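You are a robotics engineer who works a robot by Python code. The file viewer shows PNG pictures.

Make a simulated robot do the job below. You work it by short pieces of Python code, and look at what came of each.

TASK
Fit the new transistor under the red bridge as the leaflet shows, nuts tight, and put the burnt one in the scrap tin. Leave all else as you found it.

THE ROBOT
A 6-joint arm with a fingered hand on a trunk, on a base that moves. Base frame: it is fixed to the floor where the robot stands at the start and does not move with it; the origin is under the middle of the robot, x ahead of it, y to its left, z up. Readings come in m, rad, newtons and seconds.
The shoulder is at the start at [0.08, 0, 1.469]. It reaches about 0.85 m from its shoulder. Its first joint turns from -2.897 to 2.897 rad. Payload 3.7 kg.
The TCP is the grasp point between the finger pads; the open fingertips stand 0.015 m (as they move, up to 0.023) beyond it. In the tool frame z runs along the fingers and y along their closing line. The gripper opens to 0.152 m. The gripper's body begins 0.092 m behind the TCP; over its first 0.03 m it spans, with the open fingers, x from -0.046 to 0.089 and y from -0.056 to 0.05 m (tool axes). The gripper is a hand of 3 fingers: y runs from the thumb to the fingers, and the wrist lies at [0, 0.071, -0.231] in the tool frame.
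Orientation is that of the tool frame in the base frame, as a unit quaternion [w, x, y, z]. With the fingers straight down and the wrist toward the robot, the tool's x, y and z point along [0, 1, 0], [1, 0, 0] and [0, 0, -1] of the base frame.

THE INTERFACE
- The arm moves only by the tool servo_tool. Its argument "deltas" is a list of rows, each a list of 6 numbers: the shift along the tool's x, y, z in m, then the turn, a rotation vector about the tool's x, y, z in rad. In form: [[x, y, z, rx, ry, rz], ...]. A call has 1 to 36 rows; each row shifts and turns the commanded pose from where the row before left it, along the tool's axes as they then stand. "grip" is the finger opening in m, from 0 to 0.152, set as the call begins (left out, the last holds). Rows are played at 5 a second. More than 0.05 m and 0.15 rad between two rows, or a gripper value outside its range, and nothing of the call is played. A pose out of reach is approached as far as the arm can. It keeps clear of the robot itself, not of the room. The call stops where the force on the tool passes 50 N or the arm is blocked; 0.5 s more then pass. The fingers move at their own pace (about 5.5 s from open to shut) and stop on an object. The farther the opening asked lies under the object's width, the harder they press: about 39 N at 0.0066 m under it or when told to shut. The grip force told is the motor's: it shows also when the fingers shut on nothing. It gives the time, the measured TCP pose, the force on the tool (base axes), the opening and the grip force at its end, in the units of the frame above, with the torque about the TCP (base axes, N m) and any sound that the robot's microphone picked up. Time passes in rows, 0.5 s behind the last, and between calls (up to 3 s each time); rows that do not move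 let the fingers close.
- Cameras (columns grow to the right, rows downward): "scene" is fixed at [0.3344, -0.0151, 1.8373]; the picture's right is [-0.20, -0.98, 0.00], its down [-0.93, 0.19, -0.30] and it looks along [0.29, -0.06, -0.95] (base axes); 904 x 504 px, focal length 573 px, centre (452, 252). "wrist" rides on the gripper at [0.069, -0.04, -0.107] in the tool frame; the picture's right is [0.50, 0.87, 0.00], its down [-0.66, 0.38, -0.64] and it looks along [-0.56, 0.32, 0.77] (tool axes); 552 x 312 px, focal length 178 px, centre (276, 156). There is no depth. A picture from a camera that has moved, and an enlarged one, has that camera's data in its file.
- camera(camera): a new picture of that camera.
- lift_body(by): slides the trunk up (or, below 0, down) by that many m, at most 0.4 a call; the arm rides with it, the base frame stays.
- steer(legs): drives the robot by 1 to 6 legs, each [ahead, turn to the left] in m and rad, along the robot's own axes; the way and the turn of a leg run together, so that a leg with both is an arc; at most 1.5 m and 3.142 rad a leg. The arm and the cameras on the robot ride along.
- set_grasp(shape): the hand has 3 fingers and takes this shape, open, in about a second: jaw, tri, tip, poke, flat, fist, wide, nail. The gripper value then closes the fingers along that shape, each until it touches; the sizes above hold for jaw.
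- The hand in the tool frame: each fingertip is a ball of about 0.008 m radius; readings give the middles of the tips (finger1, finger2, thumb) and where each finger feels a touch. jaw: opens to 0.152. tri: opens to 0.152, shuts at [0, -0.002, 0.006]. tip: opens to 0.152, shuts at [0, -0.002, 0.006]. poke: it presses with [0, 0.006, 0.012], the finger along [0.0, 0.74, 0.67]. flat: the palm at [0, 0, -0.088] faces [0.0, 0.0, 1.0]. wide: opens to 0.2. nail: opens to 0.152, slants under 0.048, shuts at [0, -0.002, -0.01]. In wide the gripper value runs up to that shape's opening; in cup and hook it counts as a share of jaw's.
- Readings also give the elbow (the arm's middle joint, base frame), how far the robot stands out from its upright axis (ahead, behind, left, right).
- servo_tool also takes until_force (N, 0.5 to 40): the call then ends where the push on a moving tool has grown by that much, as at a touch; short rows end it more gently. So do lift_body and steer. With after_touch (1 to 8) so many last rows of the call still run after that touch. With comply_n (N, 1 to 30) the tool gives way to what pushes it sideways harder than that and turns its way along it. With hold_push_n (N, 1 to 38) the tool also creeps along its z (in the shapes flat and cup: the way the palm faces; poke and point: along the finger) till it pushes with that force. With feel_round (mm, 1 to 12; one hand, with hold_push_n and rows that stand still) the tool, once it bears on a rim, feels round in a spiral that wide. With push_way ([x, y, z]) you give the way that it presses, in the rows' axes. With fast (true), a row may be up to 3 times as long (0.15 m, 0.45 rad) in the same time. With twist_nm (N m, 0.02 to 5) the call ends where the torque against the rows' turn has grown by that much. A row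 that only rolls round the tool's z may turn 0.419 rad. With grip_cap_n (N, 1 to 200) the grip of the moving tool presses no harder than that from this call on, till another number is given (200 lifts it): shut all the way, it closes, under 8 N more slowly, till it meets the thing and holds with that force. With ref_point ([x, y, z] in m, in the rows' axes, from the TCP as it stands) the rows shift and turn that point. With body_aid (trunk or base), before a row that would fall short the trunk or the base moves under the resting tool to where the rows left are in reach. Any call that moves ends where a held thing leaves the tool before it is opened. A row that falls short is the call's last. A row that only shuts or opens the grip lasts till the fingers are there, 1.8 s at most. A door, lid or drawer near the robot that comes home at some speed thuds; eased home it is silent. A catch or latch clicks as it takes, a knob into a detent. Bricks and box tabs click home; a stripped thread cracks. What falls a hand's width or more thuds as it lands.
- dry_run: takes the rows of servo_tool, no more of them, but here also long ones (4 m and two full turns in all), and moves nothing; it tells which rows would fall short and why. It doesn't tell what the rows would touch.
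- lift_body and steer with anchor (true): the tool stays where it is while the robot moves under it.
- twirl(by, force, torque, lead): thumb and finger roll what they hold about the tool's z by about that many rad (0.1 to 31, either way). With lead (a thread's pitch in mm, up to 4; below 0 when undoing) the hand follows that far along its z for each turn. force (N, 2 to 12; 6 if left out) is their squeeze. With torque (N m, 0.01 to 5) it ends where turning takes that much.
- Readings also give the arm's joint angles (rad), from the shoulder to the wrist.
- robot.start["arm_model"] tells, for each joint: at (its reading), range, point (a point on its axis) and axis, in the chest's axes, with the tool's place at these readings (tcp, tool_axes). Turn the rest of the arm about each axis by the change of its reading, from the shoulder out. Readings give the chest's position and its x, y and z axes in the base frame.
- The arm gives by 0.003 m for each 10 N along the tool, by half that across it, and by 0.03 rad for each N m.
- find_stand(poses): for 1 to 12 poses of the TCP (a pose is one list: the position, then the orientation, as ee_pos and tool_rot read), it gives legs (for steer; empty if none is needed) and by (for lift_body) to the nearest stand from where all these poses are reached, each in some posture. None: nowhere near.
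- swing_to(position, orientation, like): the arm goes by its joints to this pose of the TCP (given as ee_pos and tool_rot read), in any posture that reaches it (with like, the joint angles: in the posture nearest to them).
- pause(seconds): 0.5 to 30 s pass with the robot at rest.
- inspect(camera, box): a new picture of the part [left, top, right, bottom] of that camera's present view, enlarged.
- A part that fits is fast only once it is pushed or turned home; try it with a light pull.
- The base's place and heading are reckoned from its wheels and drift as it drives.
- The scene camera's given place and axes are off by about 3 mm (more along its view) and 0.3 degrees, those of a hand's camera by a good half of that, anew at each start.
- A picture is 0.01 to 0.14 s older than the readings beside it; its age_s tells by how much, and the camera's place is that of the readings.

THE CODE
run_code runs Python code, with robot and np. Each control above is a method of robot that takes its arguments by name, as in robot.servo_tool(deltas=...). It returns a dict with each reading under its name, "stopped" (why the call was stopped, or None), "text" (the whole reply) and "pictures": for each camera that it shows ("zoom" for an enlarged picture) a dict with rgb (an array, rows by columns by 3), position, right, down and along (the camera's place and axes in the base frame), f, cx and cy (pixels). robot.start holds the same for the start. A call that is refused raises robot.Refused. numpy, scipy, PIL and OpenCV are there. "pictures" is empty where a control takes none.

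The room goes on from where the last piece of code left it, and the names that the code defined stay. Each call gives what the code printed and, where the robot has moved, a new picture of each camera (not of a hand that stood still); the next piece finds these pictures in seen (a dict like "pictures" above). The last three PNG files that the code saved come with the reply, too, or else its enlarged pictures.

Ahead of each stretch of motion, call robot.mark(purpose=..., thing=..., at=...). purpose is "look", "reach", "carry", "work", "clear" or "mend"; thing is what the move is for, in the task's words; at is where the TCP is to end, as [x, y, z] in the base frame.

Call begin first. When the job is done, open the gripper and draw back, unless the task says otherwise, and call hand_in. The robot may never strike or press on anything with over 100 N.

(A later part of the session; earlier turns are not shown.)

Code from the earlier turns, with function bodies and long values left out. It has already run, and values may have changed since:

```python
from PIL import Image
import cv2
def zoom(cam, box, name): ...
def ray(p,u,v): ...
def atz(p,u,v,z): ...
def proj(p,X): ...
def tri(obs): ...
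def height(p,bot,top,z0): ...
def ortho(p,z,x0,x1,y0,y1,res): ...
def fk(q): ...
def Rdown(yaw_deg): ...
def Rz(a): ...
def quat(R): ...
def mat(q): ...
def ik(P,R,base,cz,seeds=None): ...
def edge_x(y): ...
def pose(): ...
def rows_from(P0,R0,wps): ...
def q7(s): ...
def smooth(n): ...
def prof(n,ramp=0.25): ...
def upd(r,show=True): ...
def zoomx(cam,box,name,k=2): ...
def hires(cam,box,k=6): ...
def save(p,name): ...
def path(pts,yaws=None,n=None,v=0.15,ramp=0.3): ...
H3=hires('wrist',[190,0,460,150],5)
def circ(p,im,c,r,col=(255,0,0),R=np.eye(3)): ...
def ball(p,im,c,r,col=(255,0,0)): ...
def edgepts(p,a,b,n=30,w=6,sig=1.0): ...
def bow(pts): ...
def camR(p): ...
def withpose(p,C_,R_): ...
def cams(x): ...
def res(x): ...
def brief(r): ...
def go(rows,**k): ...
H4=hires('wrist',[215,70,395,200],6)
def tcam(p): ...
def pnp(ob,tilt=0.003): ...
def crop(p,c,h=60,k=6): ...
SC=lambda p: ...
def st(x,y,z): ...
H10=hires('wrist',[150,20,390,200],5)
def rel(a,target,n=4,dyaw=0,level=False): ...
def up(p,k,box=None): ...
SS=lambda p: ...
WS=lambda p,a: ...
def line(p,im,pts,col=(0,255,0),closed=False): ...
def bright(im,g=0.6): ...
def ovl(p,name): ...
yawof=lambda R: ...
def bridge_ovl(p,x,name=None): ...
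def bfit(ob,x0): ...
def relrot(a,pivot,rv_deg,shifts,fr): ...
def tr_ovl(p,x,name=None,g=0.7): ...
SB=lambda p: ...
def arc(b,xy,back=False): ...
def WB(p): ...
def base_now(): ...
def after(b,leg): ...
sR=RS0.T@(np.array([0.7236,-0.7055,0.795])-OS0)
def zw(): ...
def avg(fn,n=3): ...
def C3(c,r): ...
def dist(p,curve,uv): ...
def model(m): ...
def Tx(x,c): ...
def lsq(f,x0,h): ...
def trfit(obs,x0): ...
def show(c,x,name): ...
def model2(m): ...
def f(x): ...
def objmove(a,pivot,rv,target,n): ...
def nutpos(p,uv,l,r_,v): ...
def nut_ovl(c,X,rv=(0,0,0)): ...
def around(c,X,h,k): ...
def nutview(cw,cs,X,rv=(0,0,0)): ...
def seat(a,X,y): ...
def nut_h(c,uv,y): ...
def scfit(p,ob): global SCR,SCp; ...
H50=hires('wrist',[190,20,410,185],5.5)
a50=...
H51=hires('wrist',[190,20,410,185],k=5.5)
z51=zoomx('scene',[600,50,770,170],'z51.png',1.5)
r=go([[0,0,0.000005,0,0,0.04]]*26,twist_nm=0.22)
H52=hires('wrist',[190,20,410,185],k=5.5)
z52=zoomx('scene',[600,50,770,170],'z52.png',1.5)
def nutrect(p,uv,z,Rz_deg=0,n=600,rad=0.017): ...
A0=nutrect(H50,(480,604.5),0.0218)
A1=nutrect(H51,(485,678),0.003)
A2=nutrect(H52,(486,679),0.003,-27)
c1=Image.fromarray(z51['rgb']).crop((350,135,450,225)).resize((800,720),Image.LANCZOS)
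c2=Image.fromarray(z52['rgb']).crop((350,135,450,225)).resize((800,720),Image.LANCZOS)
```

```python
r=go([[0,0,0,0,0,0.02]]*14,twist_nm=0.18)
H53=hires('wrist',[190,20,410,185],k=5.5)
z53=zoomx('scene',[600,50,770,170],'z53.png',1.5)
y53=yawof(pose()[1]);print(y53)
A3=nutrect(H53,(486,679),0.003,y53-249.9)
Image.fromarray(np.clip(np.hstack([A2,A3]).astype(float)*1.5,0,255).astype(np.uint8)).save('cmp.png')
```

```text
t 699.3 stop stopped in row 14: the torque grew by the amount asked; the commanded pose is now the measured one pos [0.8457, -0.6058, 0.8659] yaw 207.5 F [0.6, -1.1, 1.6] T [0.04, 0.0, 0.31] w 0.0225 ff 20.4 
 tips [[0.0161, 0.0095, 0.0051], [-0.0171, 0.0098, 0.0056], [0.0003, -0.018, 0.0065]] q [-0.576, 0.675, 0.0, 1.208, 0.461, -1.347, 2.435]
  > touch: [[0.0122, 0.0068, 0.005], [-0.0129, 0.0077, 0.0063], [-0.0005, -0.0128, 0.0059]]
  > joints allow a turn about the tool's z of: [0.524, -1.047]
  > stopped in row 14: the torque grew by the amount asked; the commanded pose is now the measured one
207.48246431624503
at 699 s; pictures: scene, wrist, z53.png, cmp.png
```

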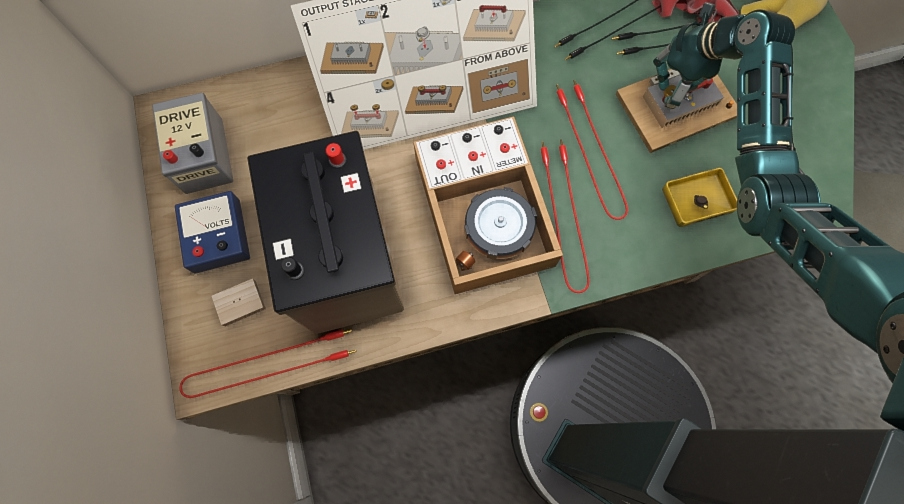

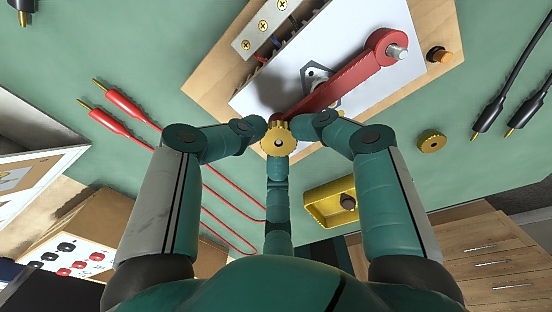

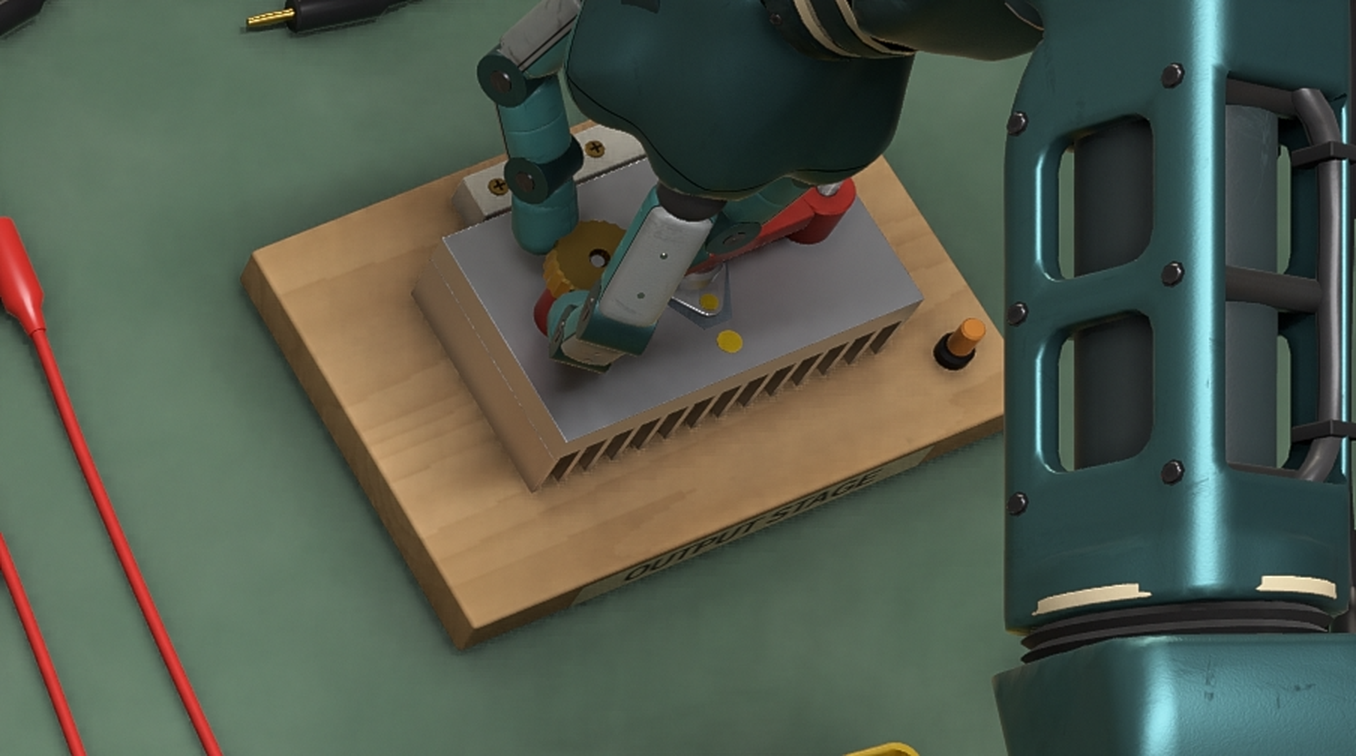

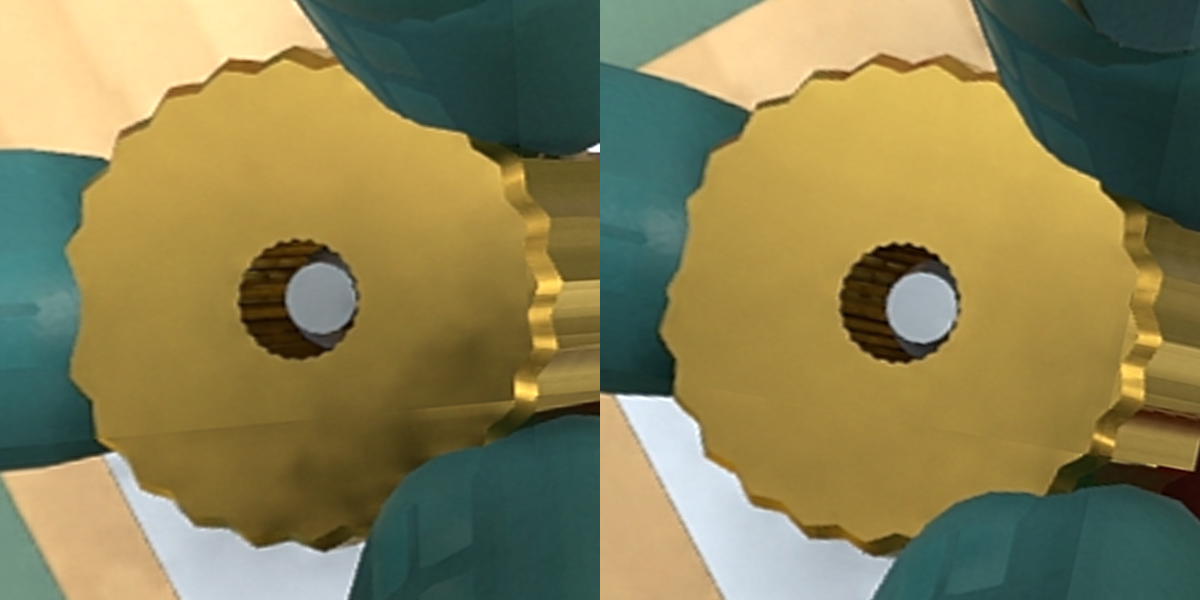

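```python
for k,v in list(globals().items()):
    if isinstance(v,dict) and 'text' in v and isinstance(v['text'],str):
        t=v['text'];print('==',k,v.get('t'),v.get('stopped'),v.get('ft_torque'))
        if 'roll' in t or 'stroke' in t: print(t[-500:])
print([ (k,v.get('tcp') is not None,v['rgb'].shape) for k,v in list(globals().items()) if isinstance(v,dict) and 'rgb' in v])
print([k for k in dir(robot) if not k.startswith('_')])
```

```text
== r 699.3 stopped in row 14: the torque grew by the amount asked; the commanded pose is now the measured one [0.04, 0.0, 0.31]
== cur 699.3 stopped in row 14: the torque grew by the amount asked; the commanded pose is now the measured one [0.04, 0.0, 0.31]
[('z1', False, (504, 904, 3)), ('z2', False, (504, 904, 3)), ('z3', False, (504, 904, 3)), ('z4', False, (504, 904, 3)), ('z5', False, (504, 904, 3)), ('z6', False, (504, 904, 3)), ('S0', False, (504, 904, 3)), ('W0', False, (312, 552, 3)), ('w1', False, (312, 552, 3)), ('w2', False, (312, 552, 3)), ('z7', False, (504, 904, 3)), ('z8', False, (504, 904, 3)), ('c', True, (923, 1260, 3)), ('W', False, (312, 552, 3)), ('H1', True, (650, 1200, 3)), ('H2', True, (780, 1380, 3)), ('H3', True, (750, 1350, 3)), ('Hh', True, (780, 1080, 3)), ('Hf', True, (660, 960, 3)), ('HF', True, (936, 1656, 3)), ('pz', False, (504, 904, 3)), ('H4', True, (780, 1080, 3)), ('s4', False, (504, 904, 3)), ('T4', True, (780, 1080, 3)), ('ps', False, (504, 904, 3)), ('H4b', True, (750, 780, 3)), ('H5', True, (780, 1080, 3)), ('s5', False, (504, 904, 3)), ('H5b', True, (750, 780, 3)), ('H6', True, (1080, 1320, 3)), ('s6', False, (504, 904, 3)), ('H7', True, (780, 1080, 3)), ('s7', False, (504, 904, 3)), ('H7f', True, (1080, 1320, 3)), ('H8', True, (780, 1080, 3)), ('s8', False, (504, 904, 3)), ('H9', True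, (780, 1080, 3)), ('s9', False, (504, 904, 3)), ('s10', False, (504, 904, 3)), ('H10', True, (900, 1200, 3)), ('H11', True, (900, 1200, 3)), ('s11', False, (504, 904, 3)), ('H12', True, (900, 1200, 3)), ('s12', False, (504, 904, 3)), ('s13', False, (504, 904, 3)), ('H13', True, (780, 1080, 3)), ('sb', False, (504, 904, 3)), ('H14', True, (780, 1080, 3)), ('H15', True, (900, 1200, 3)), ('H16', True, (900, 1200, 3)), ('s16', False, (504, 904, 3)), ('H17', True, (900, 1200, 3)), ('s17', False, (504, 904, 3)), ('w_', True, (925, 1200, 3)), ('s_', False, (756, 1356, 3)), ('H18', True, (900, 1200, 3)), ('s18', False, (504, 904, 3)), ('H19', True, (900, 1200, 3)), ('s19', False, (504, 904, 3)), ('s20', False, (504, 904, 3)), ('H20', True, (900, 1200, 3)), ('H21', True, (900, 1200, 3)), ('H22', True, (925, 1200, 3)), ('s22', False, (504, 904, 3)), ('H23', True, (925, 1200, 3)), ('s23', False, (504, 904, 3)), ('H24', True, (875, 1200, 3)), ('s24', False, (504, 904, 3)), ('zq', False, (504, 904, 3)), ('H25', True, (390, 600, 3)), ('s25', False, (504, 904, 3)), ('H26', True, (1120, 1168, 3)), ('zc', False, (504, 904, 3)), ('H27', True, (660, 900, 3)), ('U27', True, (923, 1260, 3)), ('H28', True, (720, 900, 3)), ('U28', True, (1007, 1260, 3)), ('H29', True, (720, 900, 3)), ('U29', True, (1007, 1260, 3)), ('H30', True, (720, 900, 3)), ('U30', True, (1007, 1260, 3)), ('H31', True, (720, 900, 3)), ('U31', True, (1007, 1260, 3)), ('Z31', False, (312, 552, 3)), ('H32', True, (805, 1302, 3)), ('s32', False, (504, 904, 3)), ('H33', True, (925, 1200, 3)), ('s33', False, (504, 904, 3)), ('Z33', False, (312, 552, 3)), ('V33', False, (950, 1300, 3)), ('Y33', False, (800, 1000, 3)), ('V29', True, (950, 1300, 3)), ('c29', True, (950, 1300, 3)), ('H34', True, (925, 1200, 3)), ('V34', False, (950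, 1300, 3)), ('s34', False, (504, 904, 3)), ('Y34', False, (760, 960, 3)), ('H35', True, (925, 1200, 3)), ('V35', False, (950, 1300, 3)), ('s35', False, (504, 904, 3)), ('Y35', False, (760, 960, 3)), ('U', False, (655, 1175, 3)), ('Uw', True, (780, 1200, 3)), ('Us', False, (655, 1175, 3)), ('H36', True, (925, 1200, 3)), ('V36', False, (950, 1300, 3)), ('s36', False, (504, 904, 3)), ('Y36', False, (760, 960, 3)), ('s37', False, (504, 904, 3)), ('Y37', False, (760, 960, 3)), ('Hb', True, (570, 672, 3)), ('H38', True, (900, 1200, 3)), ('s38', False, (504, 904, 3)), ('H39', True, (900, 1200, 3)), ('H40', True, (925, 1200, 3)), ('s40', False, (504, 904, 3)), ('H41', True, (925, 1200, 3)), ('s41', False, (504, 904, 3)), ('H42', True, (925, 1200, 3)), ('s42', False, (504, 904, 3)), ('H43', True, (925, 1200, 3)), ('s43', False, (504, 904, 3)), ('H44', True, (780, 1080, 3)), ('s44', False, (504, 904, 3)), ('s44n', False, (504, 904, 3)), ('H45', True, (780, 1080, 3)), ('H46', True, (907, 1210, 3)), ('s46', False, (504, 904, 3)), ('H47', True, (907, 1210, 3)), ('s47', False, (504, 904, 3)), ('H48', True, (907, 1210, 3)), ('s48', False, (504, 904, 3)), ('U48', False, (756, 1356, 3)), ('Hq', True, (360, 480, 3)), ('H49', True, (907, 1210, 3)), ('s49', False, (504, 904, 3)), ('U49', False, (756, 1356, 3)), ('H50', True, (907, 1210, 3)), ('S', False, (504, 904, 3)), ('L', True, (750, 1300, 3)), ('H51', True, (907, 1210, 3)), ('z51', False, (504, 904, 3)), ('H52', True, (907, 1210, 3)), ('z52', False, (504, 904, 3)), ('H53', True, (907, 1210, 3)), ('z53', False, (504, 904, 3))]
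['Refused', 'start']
at 699 s; pictures: none, as the robot has not moved
```

```python
names=['H3','H4','H5','H6','H7','H10','H11','H12','H13','H14','H15','H16']
tiles=[np.array(Image.fromarray(globals()[n]['rgb']).resize((450,330))) for n in names]
Image.fromarray(np.vstack([np.hstack(tiles[i:i+4]) for i in (0,4,8)])).save('old.png')
for n in names: print(n,globals()[n]['tcp'][0],round(yawof(globals()[n]['tcp'][1]),1))
```

```text
H3 [ 0.8494 -0.5678  0.9106] 199.6
H4 [ 0.846  -0.5646  0.8675] 222.2
H5 [ 0.8451 -0.5637  0.8709] 221.9
H6 [ 0.8447 -0.5638  0.869 ] 271.6
H7 [ 0.8437 -0.5638  0.8742] 271.8
H10 [ 0.8514 -0.6523  0.8832] 192.2
H11 [ 0.8508 -0.6505  0.8685] 242.0
H12 [ 0.8511 -0.6506  0.8739] 242.9
H13 [ 0.7235 -0.7056  0.795 ] 215.0
H14 [ 0.7233 -0.7055  0.7949] 215.0
H15 [ 0.8449 -0.6178  0.8739] 184.8
H16 [ 0.8426 -0.6176  0.8507] 184.1
at 699 s; pictures: old.png
```

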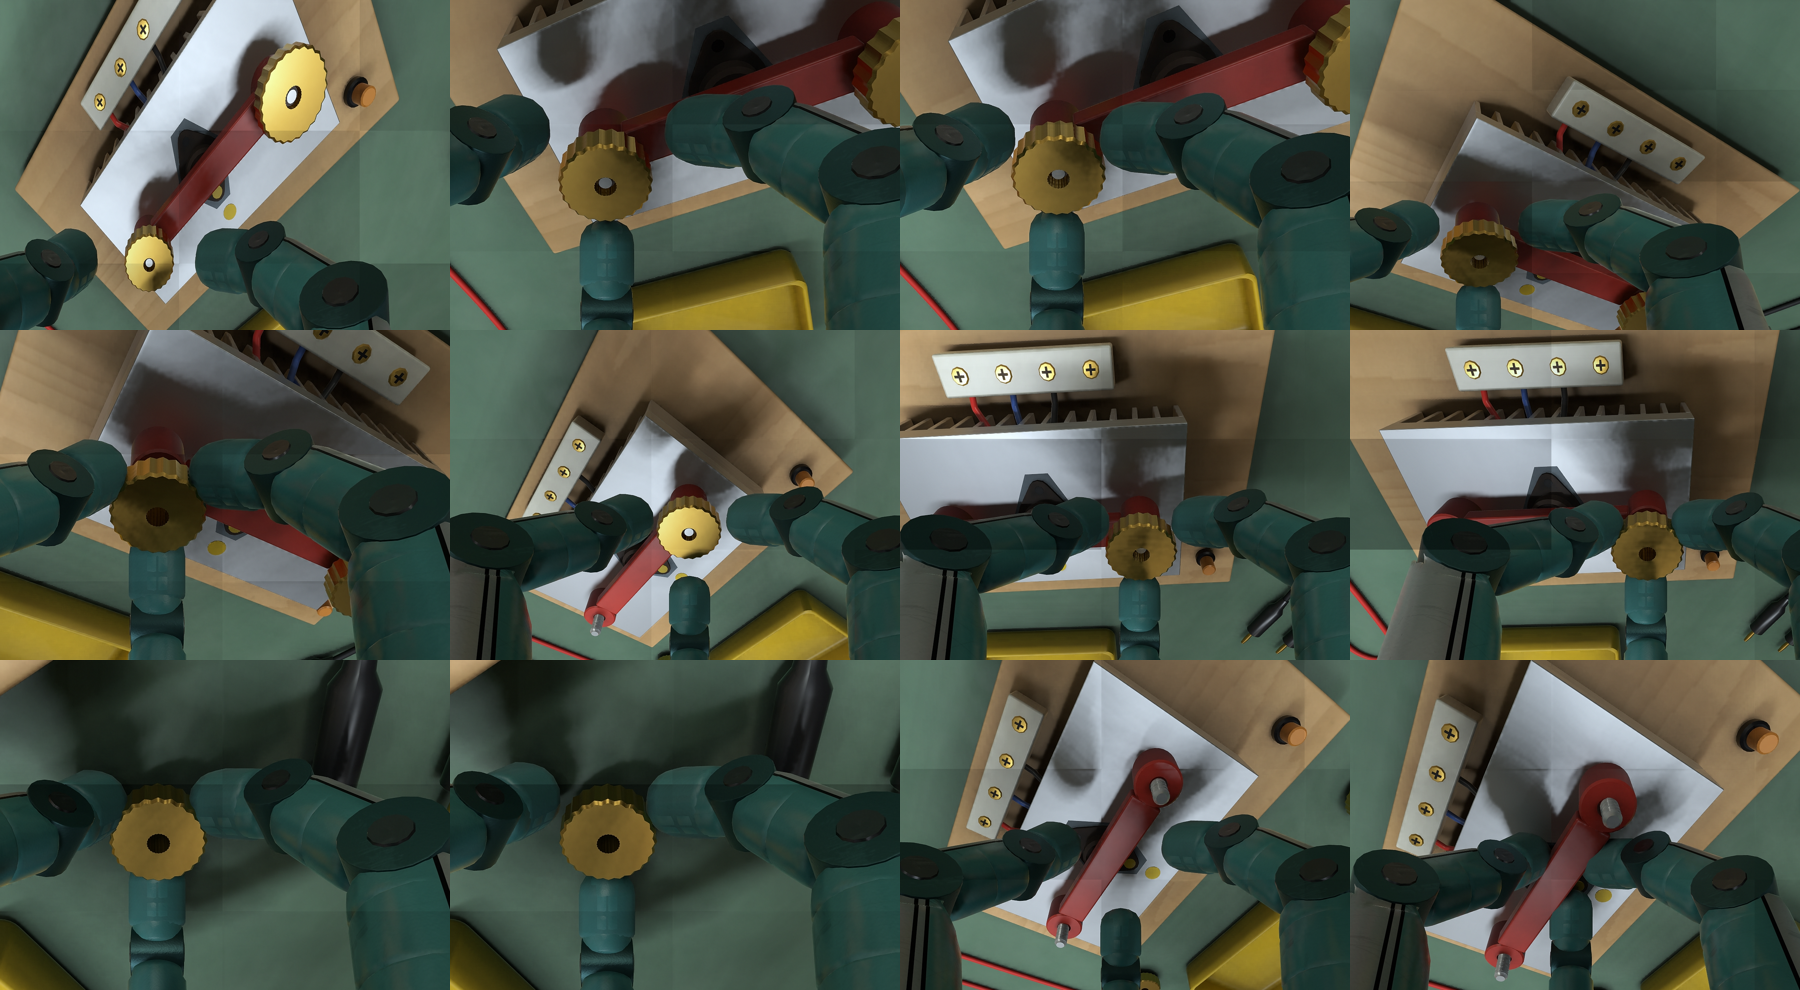

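```python
print(nutpos(H4,(373,439),262,484,439))
B4=nutrect(H4,(373,439),nutpos(H4,(373,439),262,484,439)[2],-30,rad=0.005)
B1=nutrect(H51,(485,678),0.0028,-30,rad=0.005)
B3=nutrect(H53,(486,679),0.0028,-30,rad=0.005)
Image.fromarray(np.clip(np.hstack([B4*1.8,B1*1.8,B3*1.3]),0,255).astype(np.uint8)).save('cmp.png')
```

```text
[-0.0024  0.0009  0.006 ]
at 699 s; pictures: cmp.png
```

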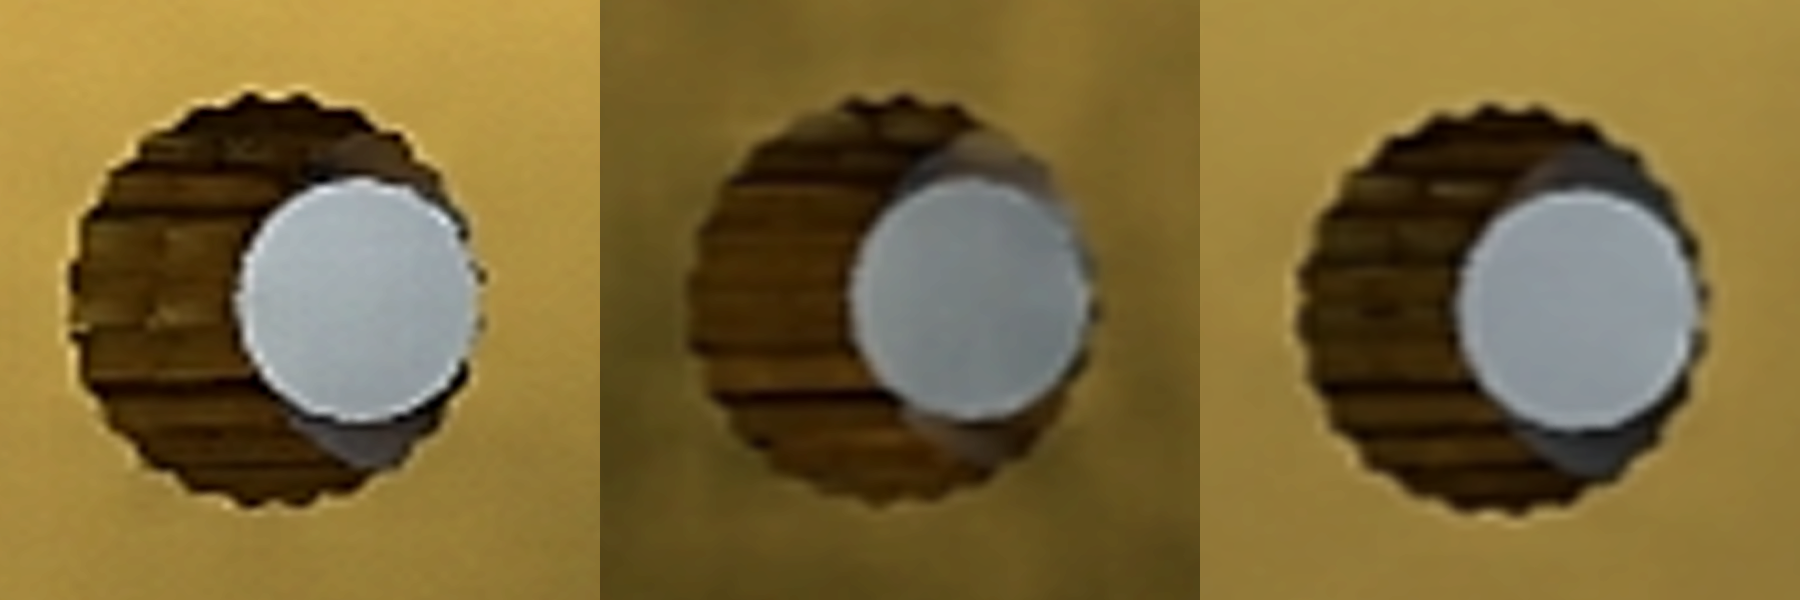

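```python
Image.fromarray(H10['rgb']).save('a.png');Image.fromarray(H3['rgb']).save('b.png')
X10=nutpos(H10,(637,556),554,722,556);print(X10)
X3=nutpos(H3,(447,602),376,520,602);print(X3)
B10=nutrect(H10,(637,556),X10[2],-30,rad=0.005);B03=nutrect(H3,(447,602),X3[2],-30,rad=0.005);B50=nutrect(H50,(480,604.5),0.0218,-30,rad=0.005)
Image.fromarray(np.clip(np.hstack([B10*1.0,B03*1.0,B50*1.3]),0,255).astype(np.uint8)).save('cmp.png')
```

```text
[-0.0027  0.0015  0.0239]
[-0.0063  0.0061  0.0525]
at 699 s; pictures: a.png, b.png, cmp.png
```

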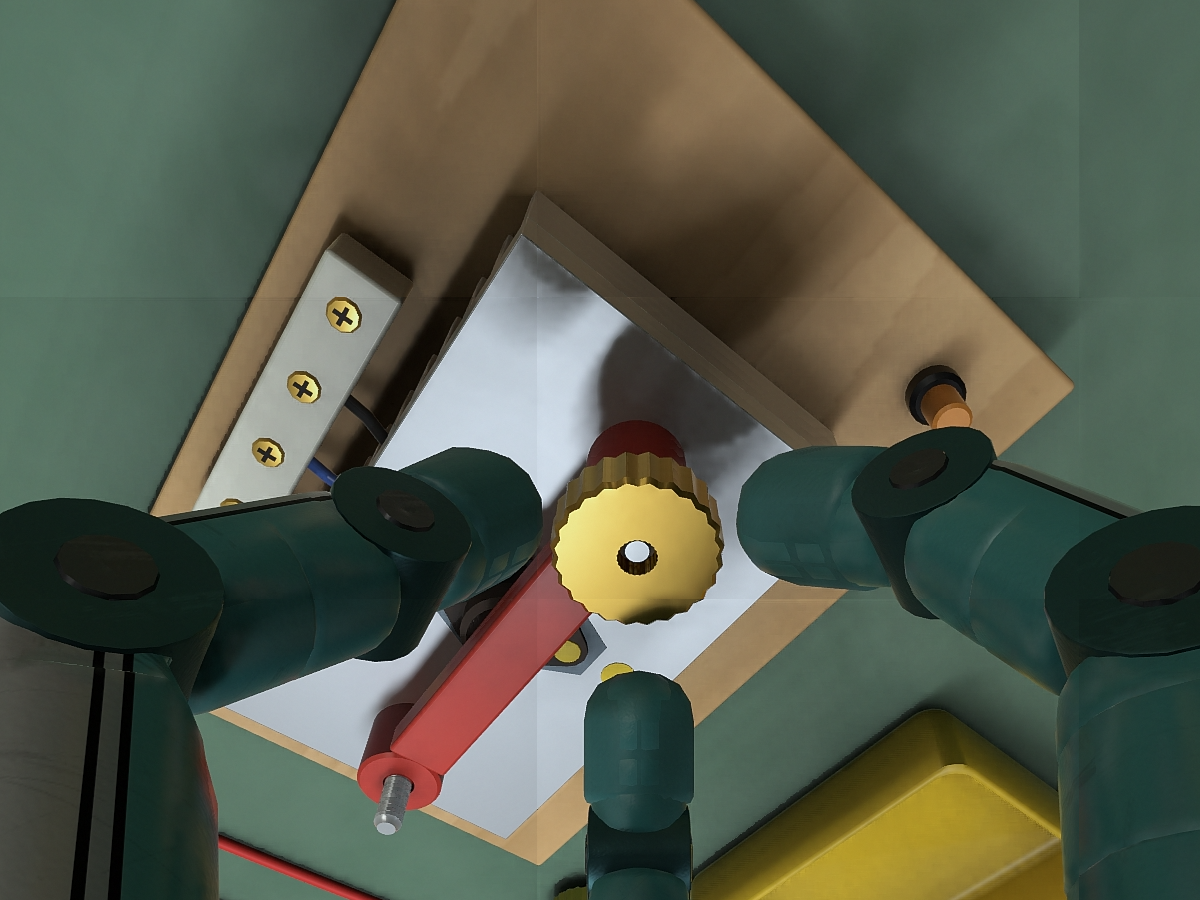

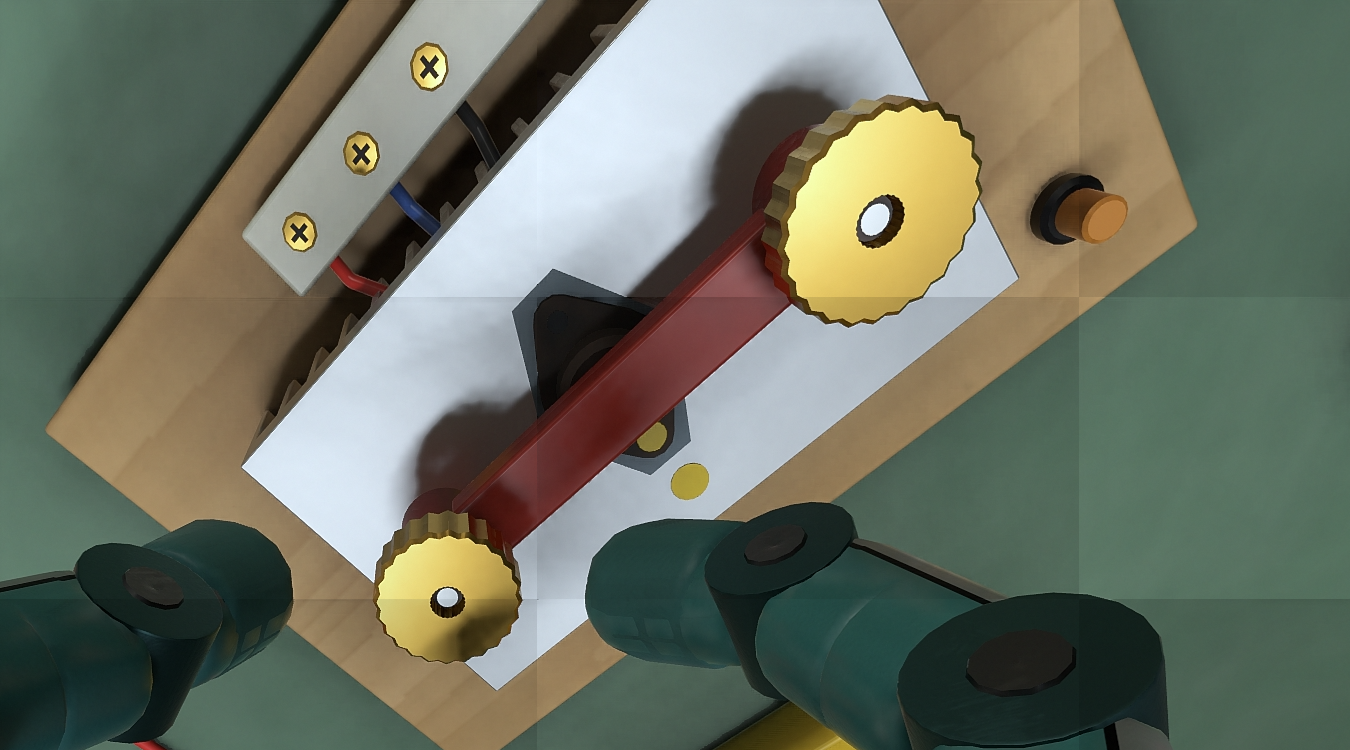

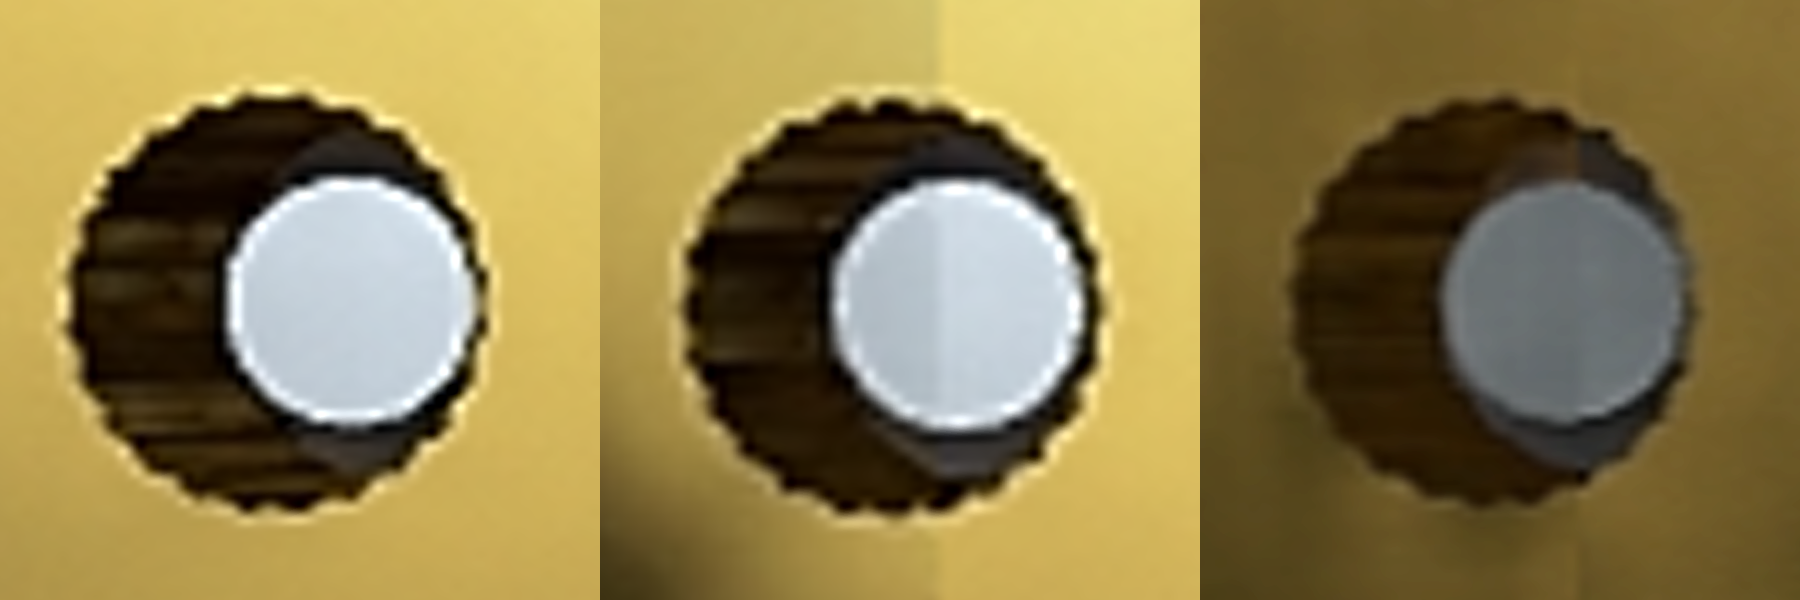

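```python
def screct(p,uv,z,n=600,rad=0.018):
    c=p;X=atz(c,*uv,z)
    g=np.linspace(-rad,rad,n);A,B=np.meshgrid(g,g)
    pts=np.stack([X[0]-B,X[1]-A,np.full_like(A,z)],-1)-np.array(c['position'])
    w=pts@np.array(c['along']);u=pts@np.array(c['right'])/w*c['f']+c['cx']-0.5;v=pts@np.array(c['down'])/w*c['f']+c['cy']-0.5
    return cv2.remap(p['rgb'],u.astype(np.float32),v.astype(np.float32),cv2.INTER_CUBIC)
ims=[screct(z,(599/1.5,258/1.5),0.864) for z in (z51,z52,z53)]
Image.fromarray(np.clip(np.hstack(ims)*1.6,0,255).astype(np.uint8)).save('cmp.png')
pol=[cv2.warpPolar(i,(300,1440),(299.5,299.5),300,cv2.WARP_POLAR_LINEAR|cv2.INTER_LINEAR).transpose(1,0,2)[190:280] for i in ims]
pol+=[cv2.warpPolar(i,(300,1440),(299.5,299.5),300,cv2.WARP_POLAR_LINEAR|cv2.INTER_LINEAR).transpose(1,0,2)[200:290] for i in (A1,A2,A3)]
Image.fromarray(np.clip(np.vstack(pol)*1.6,0,255).astype(np.uint8)).resize((1440,1080)).save('pol.png')
```

```text
at 699 s; pictures: cmp.png, pol.png
```

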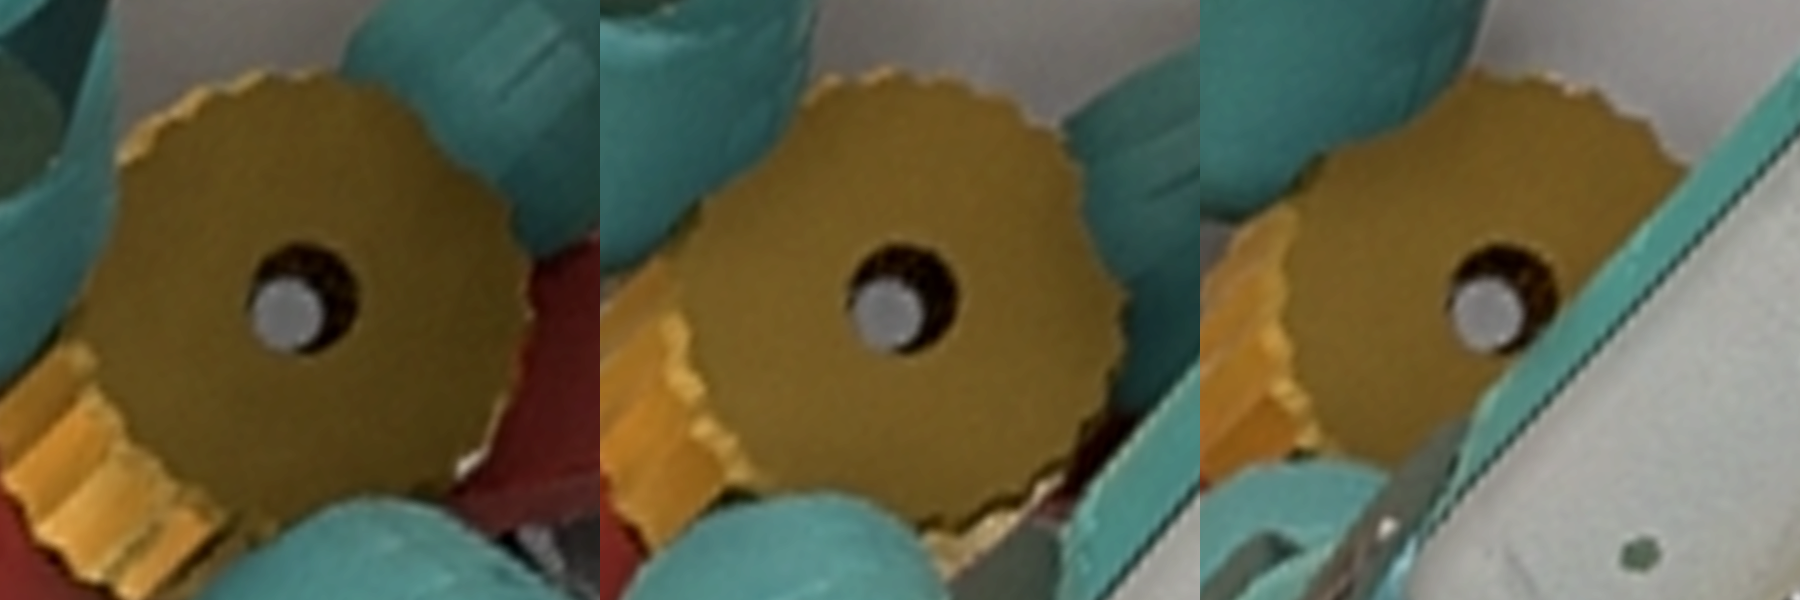

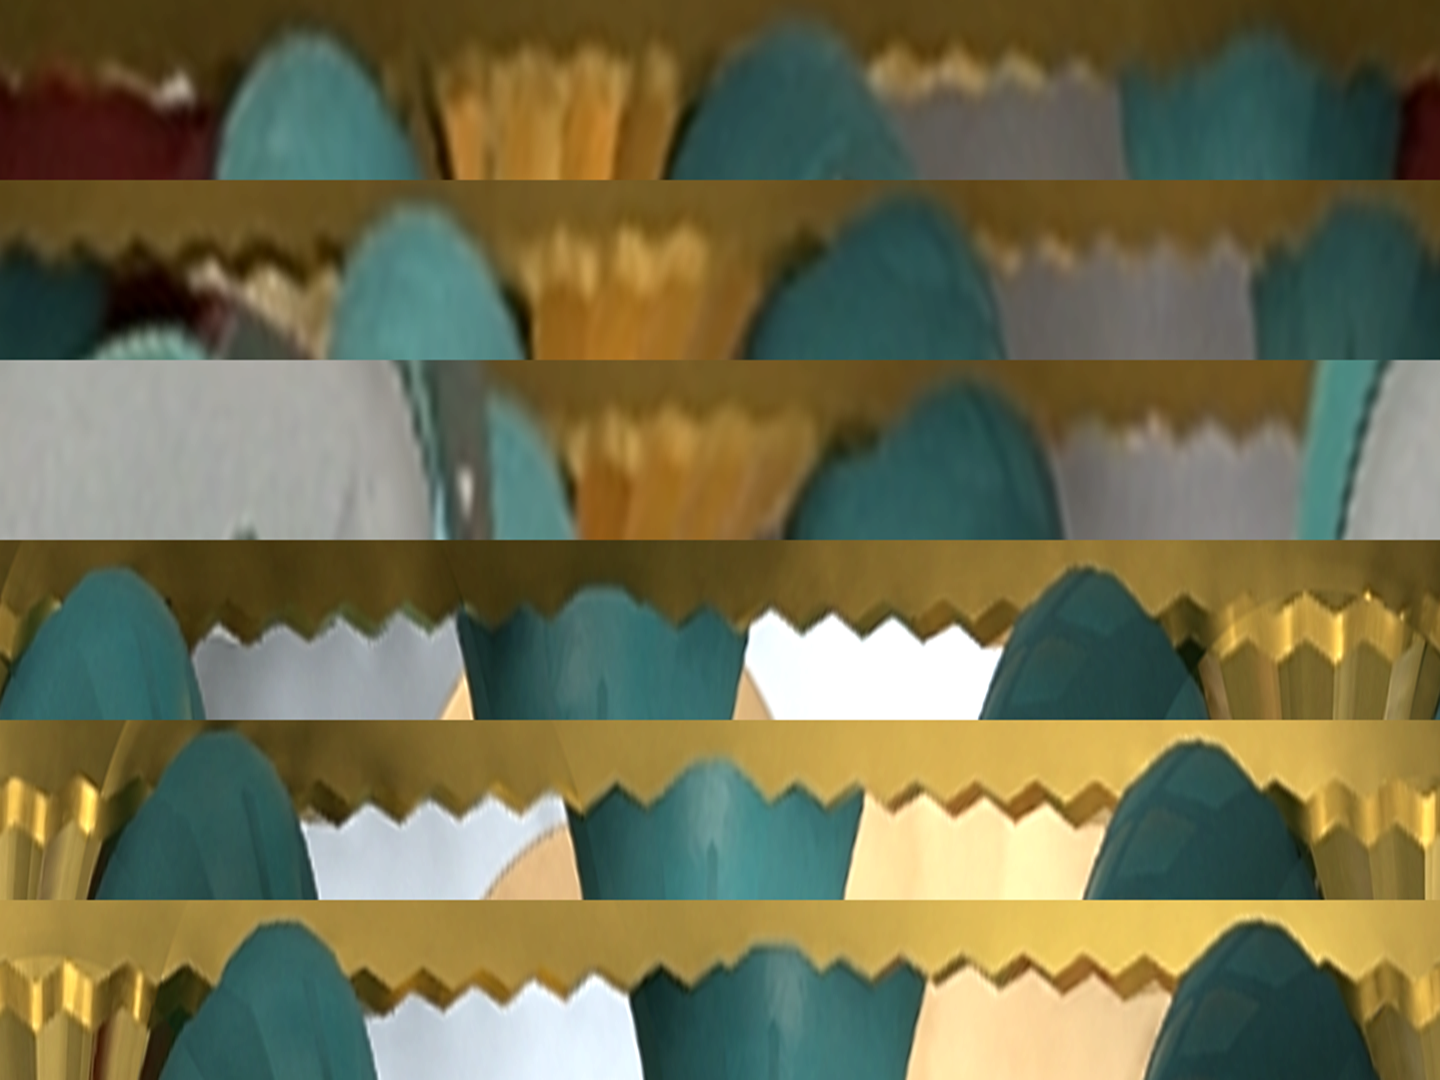

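```python
b=base_now();print(b)
def yrange(P,b,cz):
    s=ik(P,Rdown(205),b,cz,[[-0.5,0.7,1.1,0.5,-1.3,2.4]])
    if not s: return None
    out=[]
    for d in (-3,3):
        y=205;q=s[0]
        while True:
            n=ik(P,Rdown(y+d),b,cz,[q])
            if not n or n[0][2]<0.2: break
            y+=d;q=n[0]
        out.append((y,np.round(q,2).tolist()))
    return out
Pd=st(0,-0.0443,0.037);Po=np.array([0.8258+0.0015,-0.6467-0.0443,0.8675])
for cz in (1.34,1.293,1.25,1.2,1.15):
    print(cz,'disp',yrange(Pd,b,cz));print('   orig',yrange(Po,b,cz))
```

```text
[ 0.2438 -0.4552 -0.8286]
1.34 disp [(169, [-0.5, 0.74, 0.91, 0.1, -0.96, 2.98]), (220, [-0.41, 1.0, 0.38, 0.69, -1.13, 1.8])]
   orig [(169, [-0.49, 0.61, 1.16, 0.11, -1.08, 2.98]), (247, [-0.38, 1.06, 0.24, 0.71, -1.39, 1.35])]
1.293 disp [(169, [-0.5, 0.75, 1.08, 0.09, -1.13, 3.0]), (235, [-0.4, 1.07, 0.41, 0.7, -1.38, 1.65])]
   orig [(169, [-0.49, 0.64, 1.29, 0.1, -1.24, 2.99]), (262, [-0.38, 1.14, 0.24, 0.66, -1.61, 1.21])]
1.25 disp [(172, [-0.5, 0.78, 1.18, 0.13, -1.27, 2.96]), (247, [-0.4, 1.19, 0.3, 0.7, -1.52, 1.5])]
   orig [(172, [-0.48, 0.68, 1.38, 0.14, -1.37, 2.95]), (271, [-0.39, 1.14, 0.41, 0.64, -1.84, 1.2])]
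1.2 disp [(172, [-0.5, 0.84, 1.26, 0.12, -1.41, 2.97]), (256, [-0.4, 1.3, 0.24, 0.69, -1.66, 1.41])]
   orig [(172, [-0.48, 0.74, 1.46, 0.13, -1.51, 2.97]), (268, [-0.39, 1.09, 0.7, 0.71, -2.0, 1.4])]
1.15 disp [(172, [-0.5, 0.91, 1.31, 0.12, -1.53, 2.99]), (259, [-0.4, 1.3, 0.42, 0.71, -1.84, 1.49])]
   orig [(172, [-0.48, 0.82, 1.5, 0.13, -1.64, 2.99]), (250, [-0.38, 1.04, 1.01, 0.78, -1.99, 1.83])]
at 699 s; pictures: none, as the robot has not moved
```

```python
P,R=pose();D=np.array([-0.026,0.002,0])
robot.mark(purpose='mend',thing='output stage board',at=[float(v) for v in P+D])
ss=prof(10,0.3);lift=[0.0005,0.0007,0.0007,0.0007,0.0007,0.0007,0.0007,0.0006,0.0003,0]
rows=rows_from(P,R,[(P+D*s+[0,0,l],Rz(np.radians(-4.5*s))@R) for s,l in zip(ss,lift)])
r=go(rows,until_force=18)
H54=hires('wrist',[190,20,410,185],k=5.5);Image.fromarray(H54['rgb']).save('h54.png')
z54=zoomx('scene',[600,50,770,170],'z54.png',1.5)
```

```text
t 701.8 stop None pos [0.8235, -0.6027, 0.8651] yaw 203.0 F [5.8, 0.0, 0.0] T [0.04, -0.05, 0.31] w 0.0224 ff 19.7 
 tips [[0.0161, 0.0095, 0.0051], [-0.0156, 0.0094, 0.0061], [0.0003, -0.0191, 0.0062]] q [-0.576, 0.585, 0.0, 1.384, 0.417, -1.389, 2.536]
  > touch: [[0.0118, 0.0078, 0.0053], [-0.0124, 0.0057, 0.0061], [0.0016, -0.014, 0.0059]]
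  > joints allow a turn about the tool's z of: [0.349, -1.571]
at 702 s; pictures: scene, wrist, h54.png, z54.png
```

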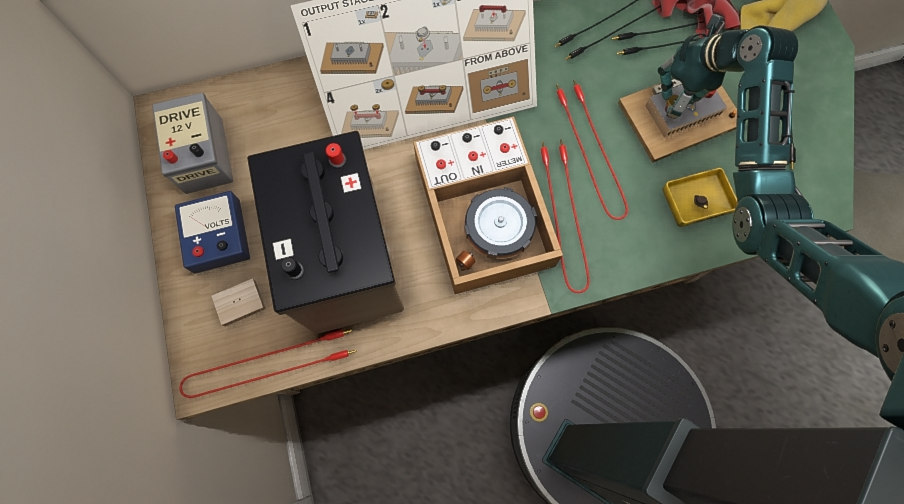

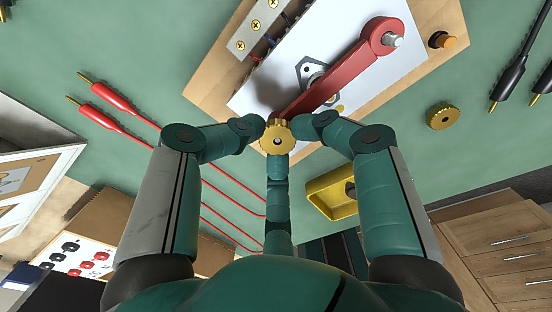

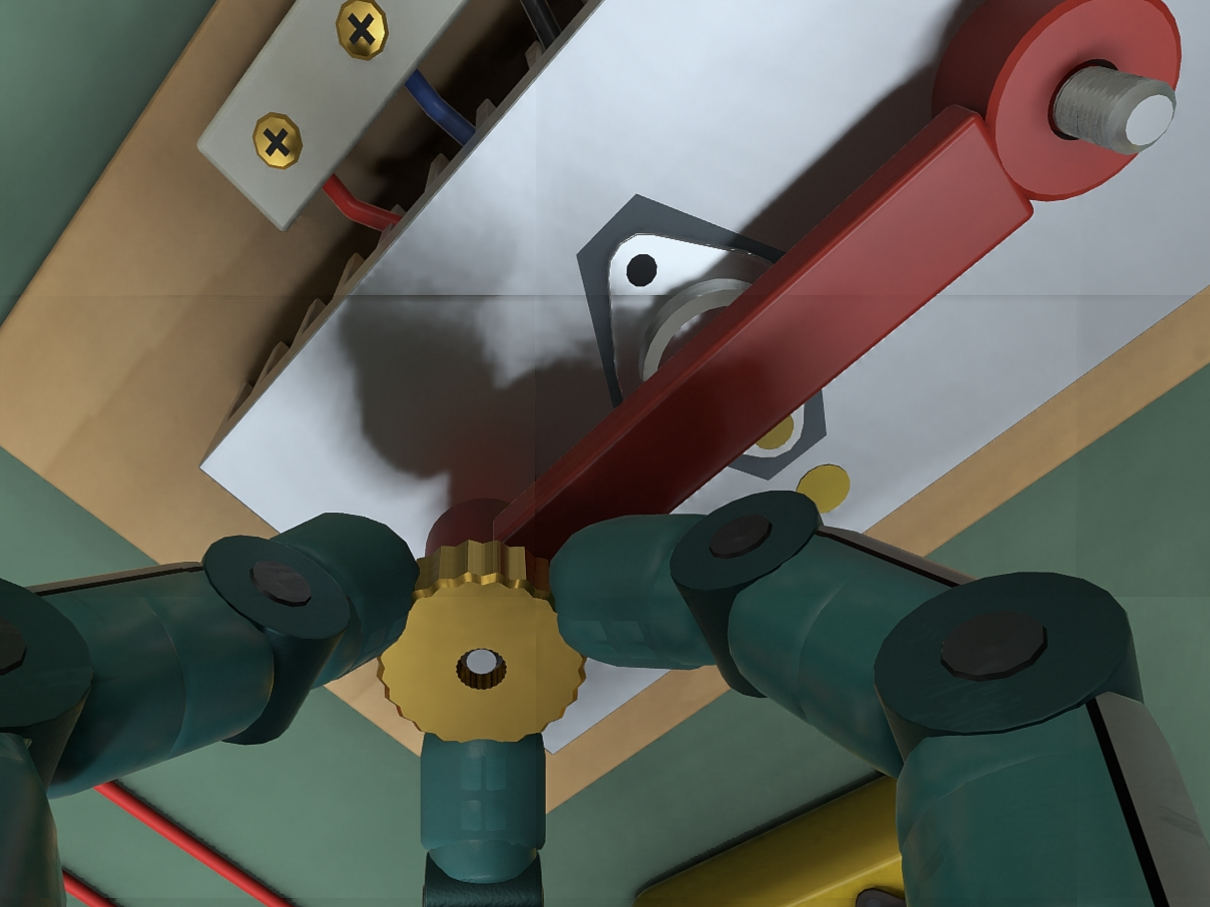

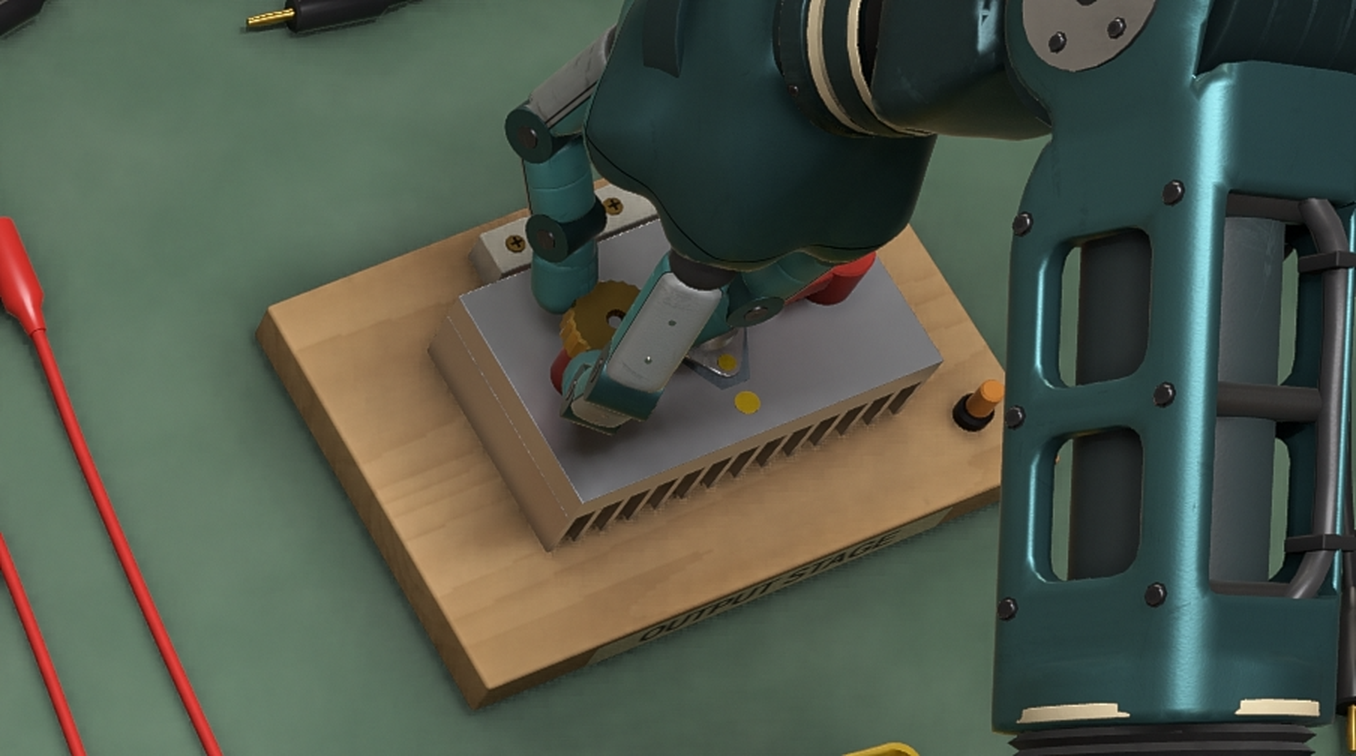

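```python
a54=pnp([(H54,'sBL',(200,466)),(H54,'mBL',(577,256)),(H54,'mBR',(637,194)),(H54,'mFL',(769,480)),(H54,'mFR',(827,434)),(H54,'dot',(823,488)),(H54,'studR',(1150,120)),(H54,'studL',(481,661))])
scfit(z54,[('sBL',(460/1.5,297/1.5)),('sFL',(583/1.5,502/1.5)),('sFR',(943/1.5,360/1.5)),('dot',(747.5/1.5,402.5/1.5))])
P,R=pose();YS=yawof(R)-np.degrees(np.arctan2(a54[1][1,1],a54[1][0,1]))%360;RS=Rz(np.radians(YS));OS=P-RS@a54[0];print(OS,YS)
Hn=hires('wrist',[400,80,490,150],k=6);Image.fromarray(Hn['rgb']).resize((1080,840)).save('hn.png')
print(sR)
```

```text
tcp in stage mm [-1.0333 45.0452 35.5714] yaw 195.09 z axis [ 0.0075  0.0099 -0.9999] res [-0.4  0.7  0.6 -0.8  0.4  0.7 -0.3 -0.7 -0.6  0.3 -0.3  0.4  0.1 -0.2  0.3 -0.2  0.8 -0.3]
board shift mm [5.0239 0.4513] deg 6.083849233191084 [-0.2 -0.3  0.3  0.4  0.2  0.2 -0.2 -0.2]
[ 0.8307 -0.6472  0.8295] 7.904914345893076
[-0.1319 -0.0862 -0.037 ]
at 702 s; pictures: hn.png
```

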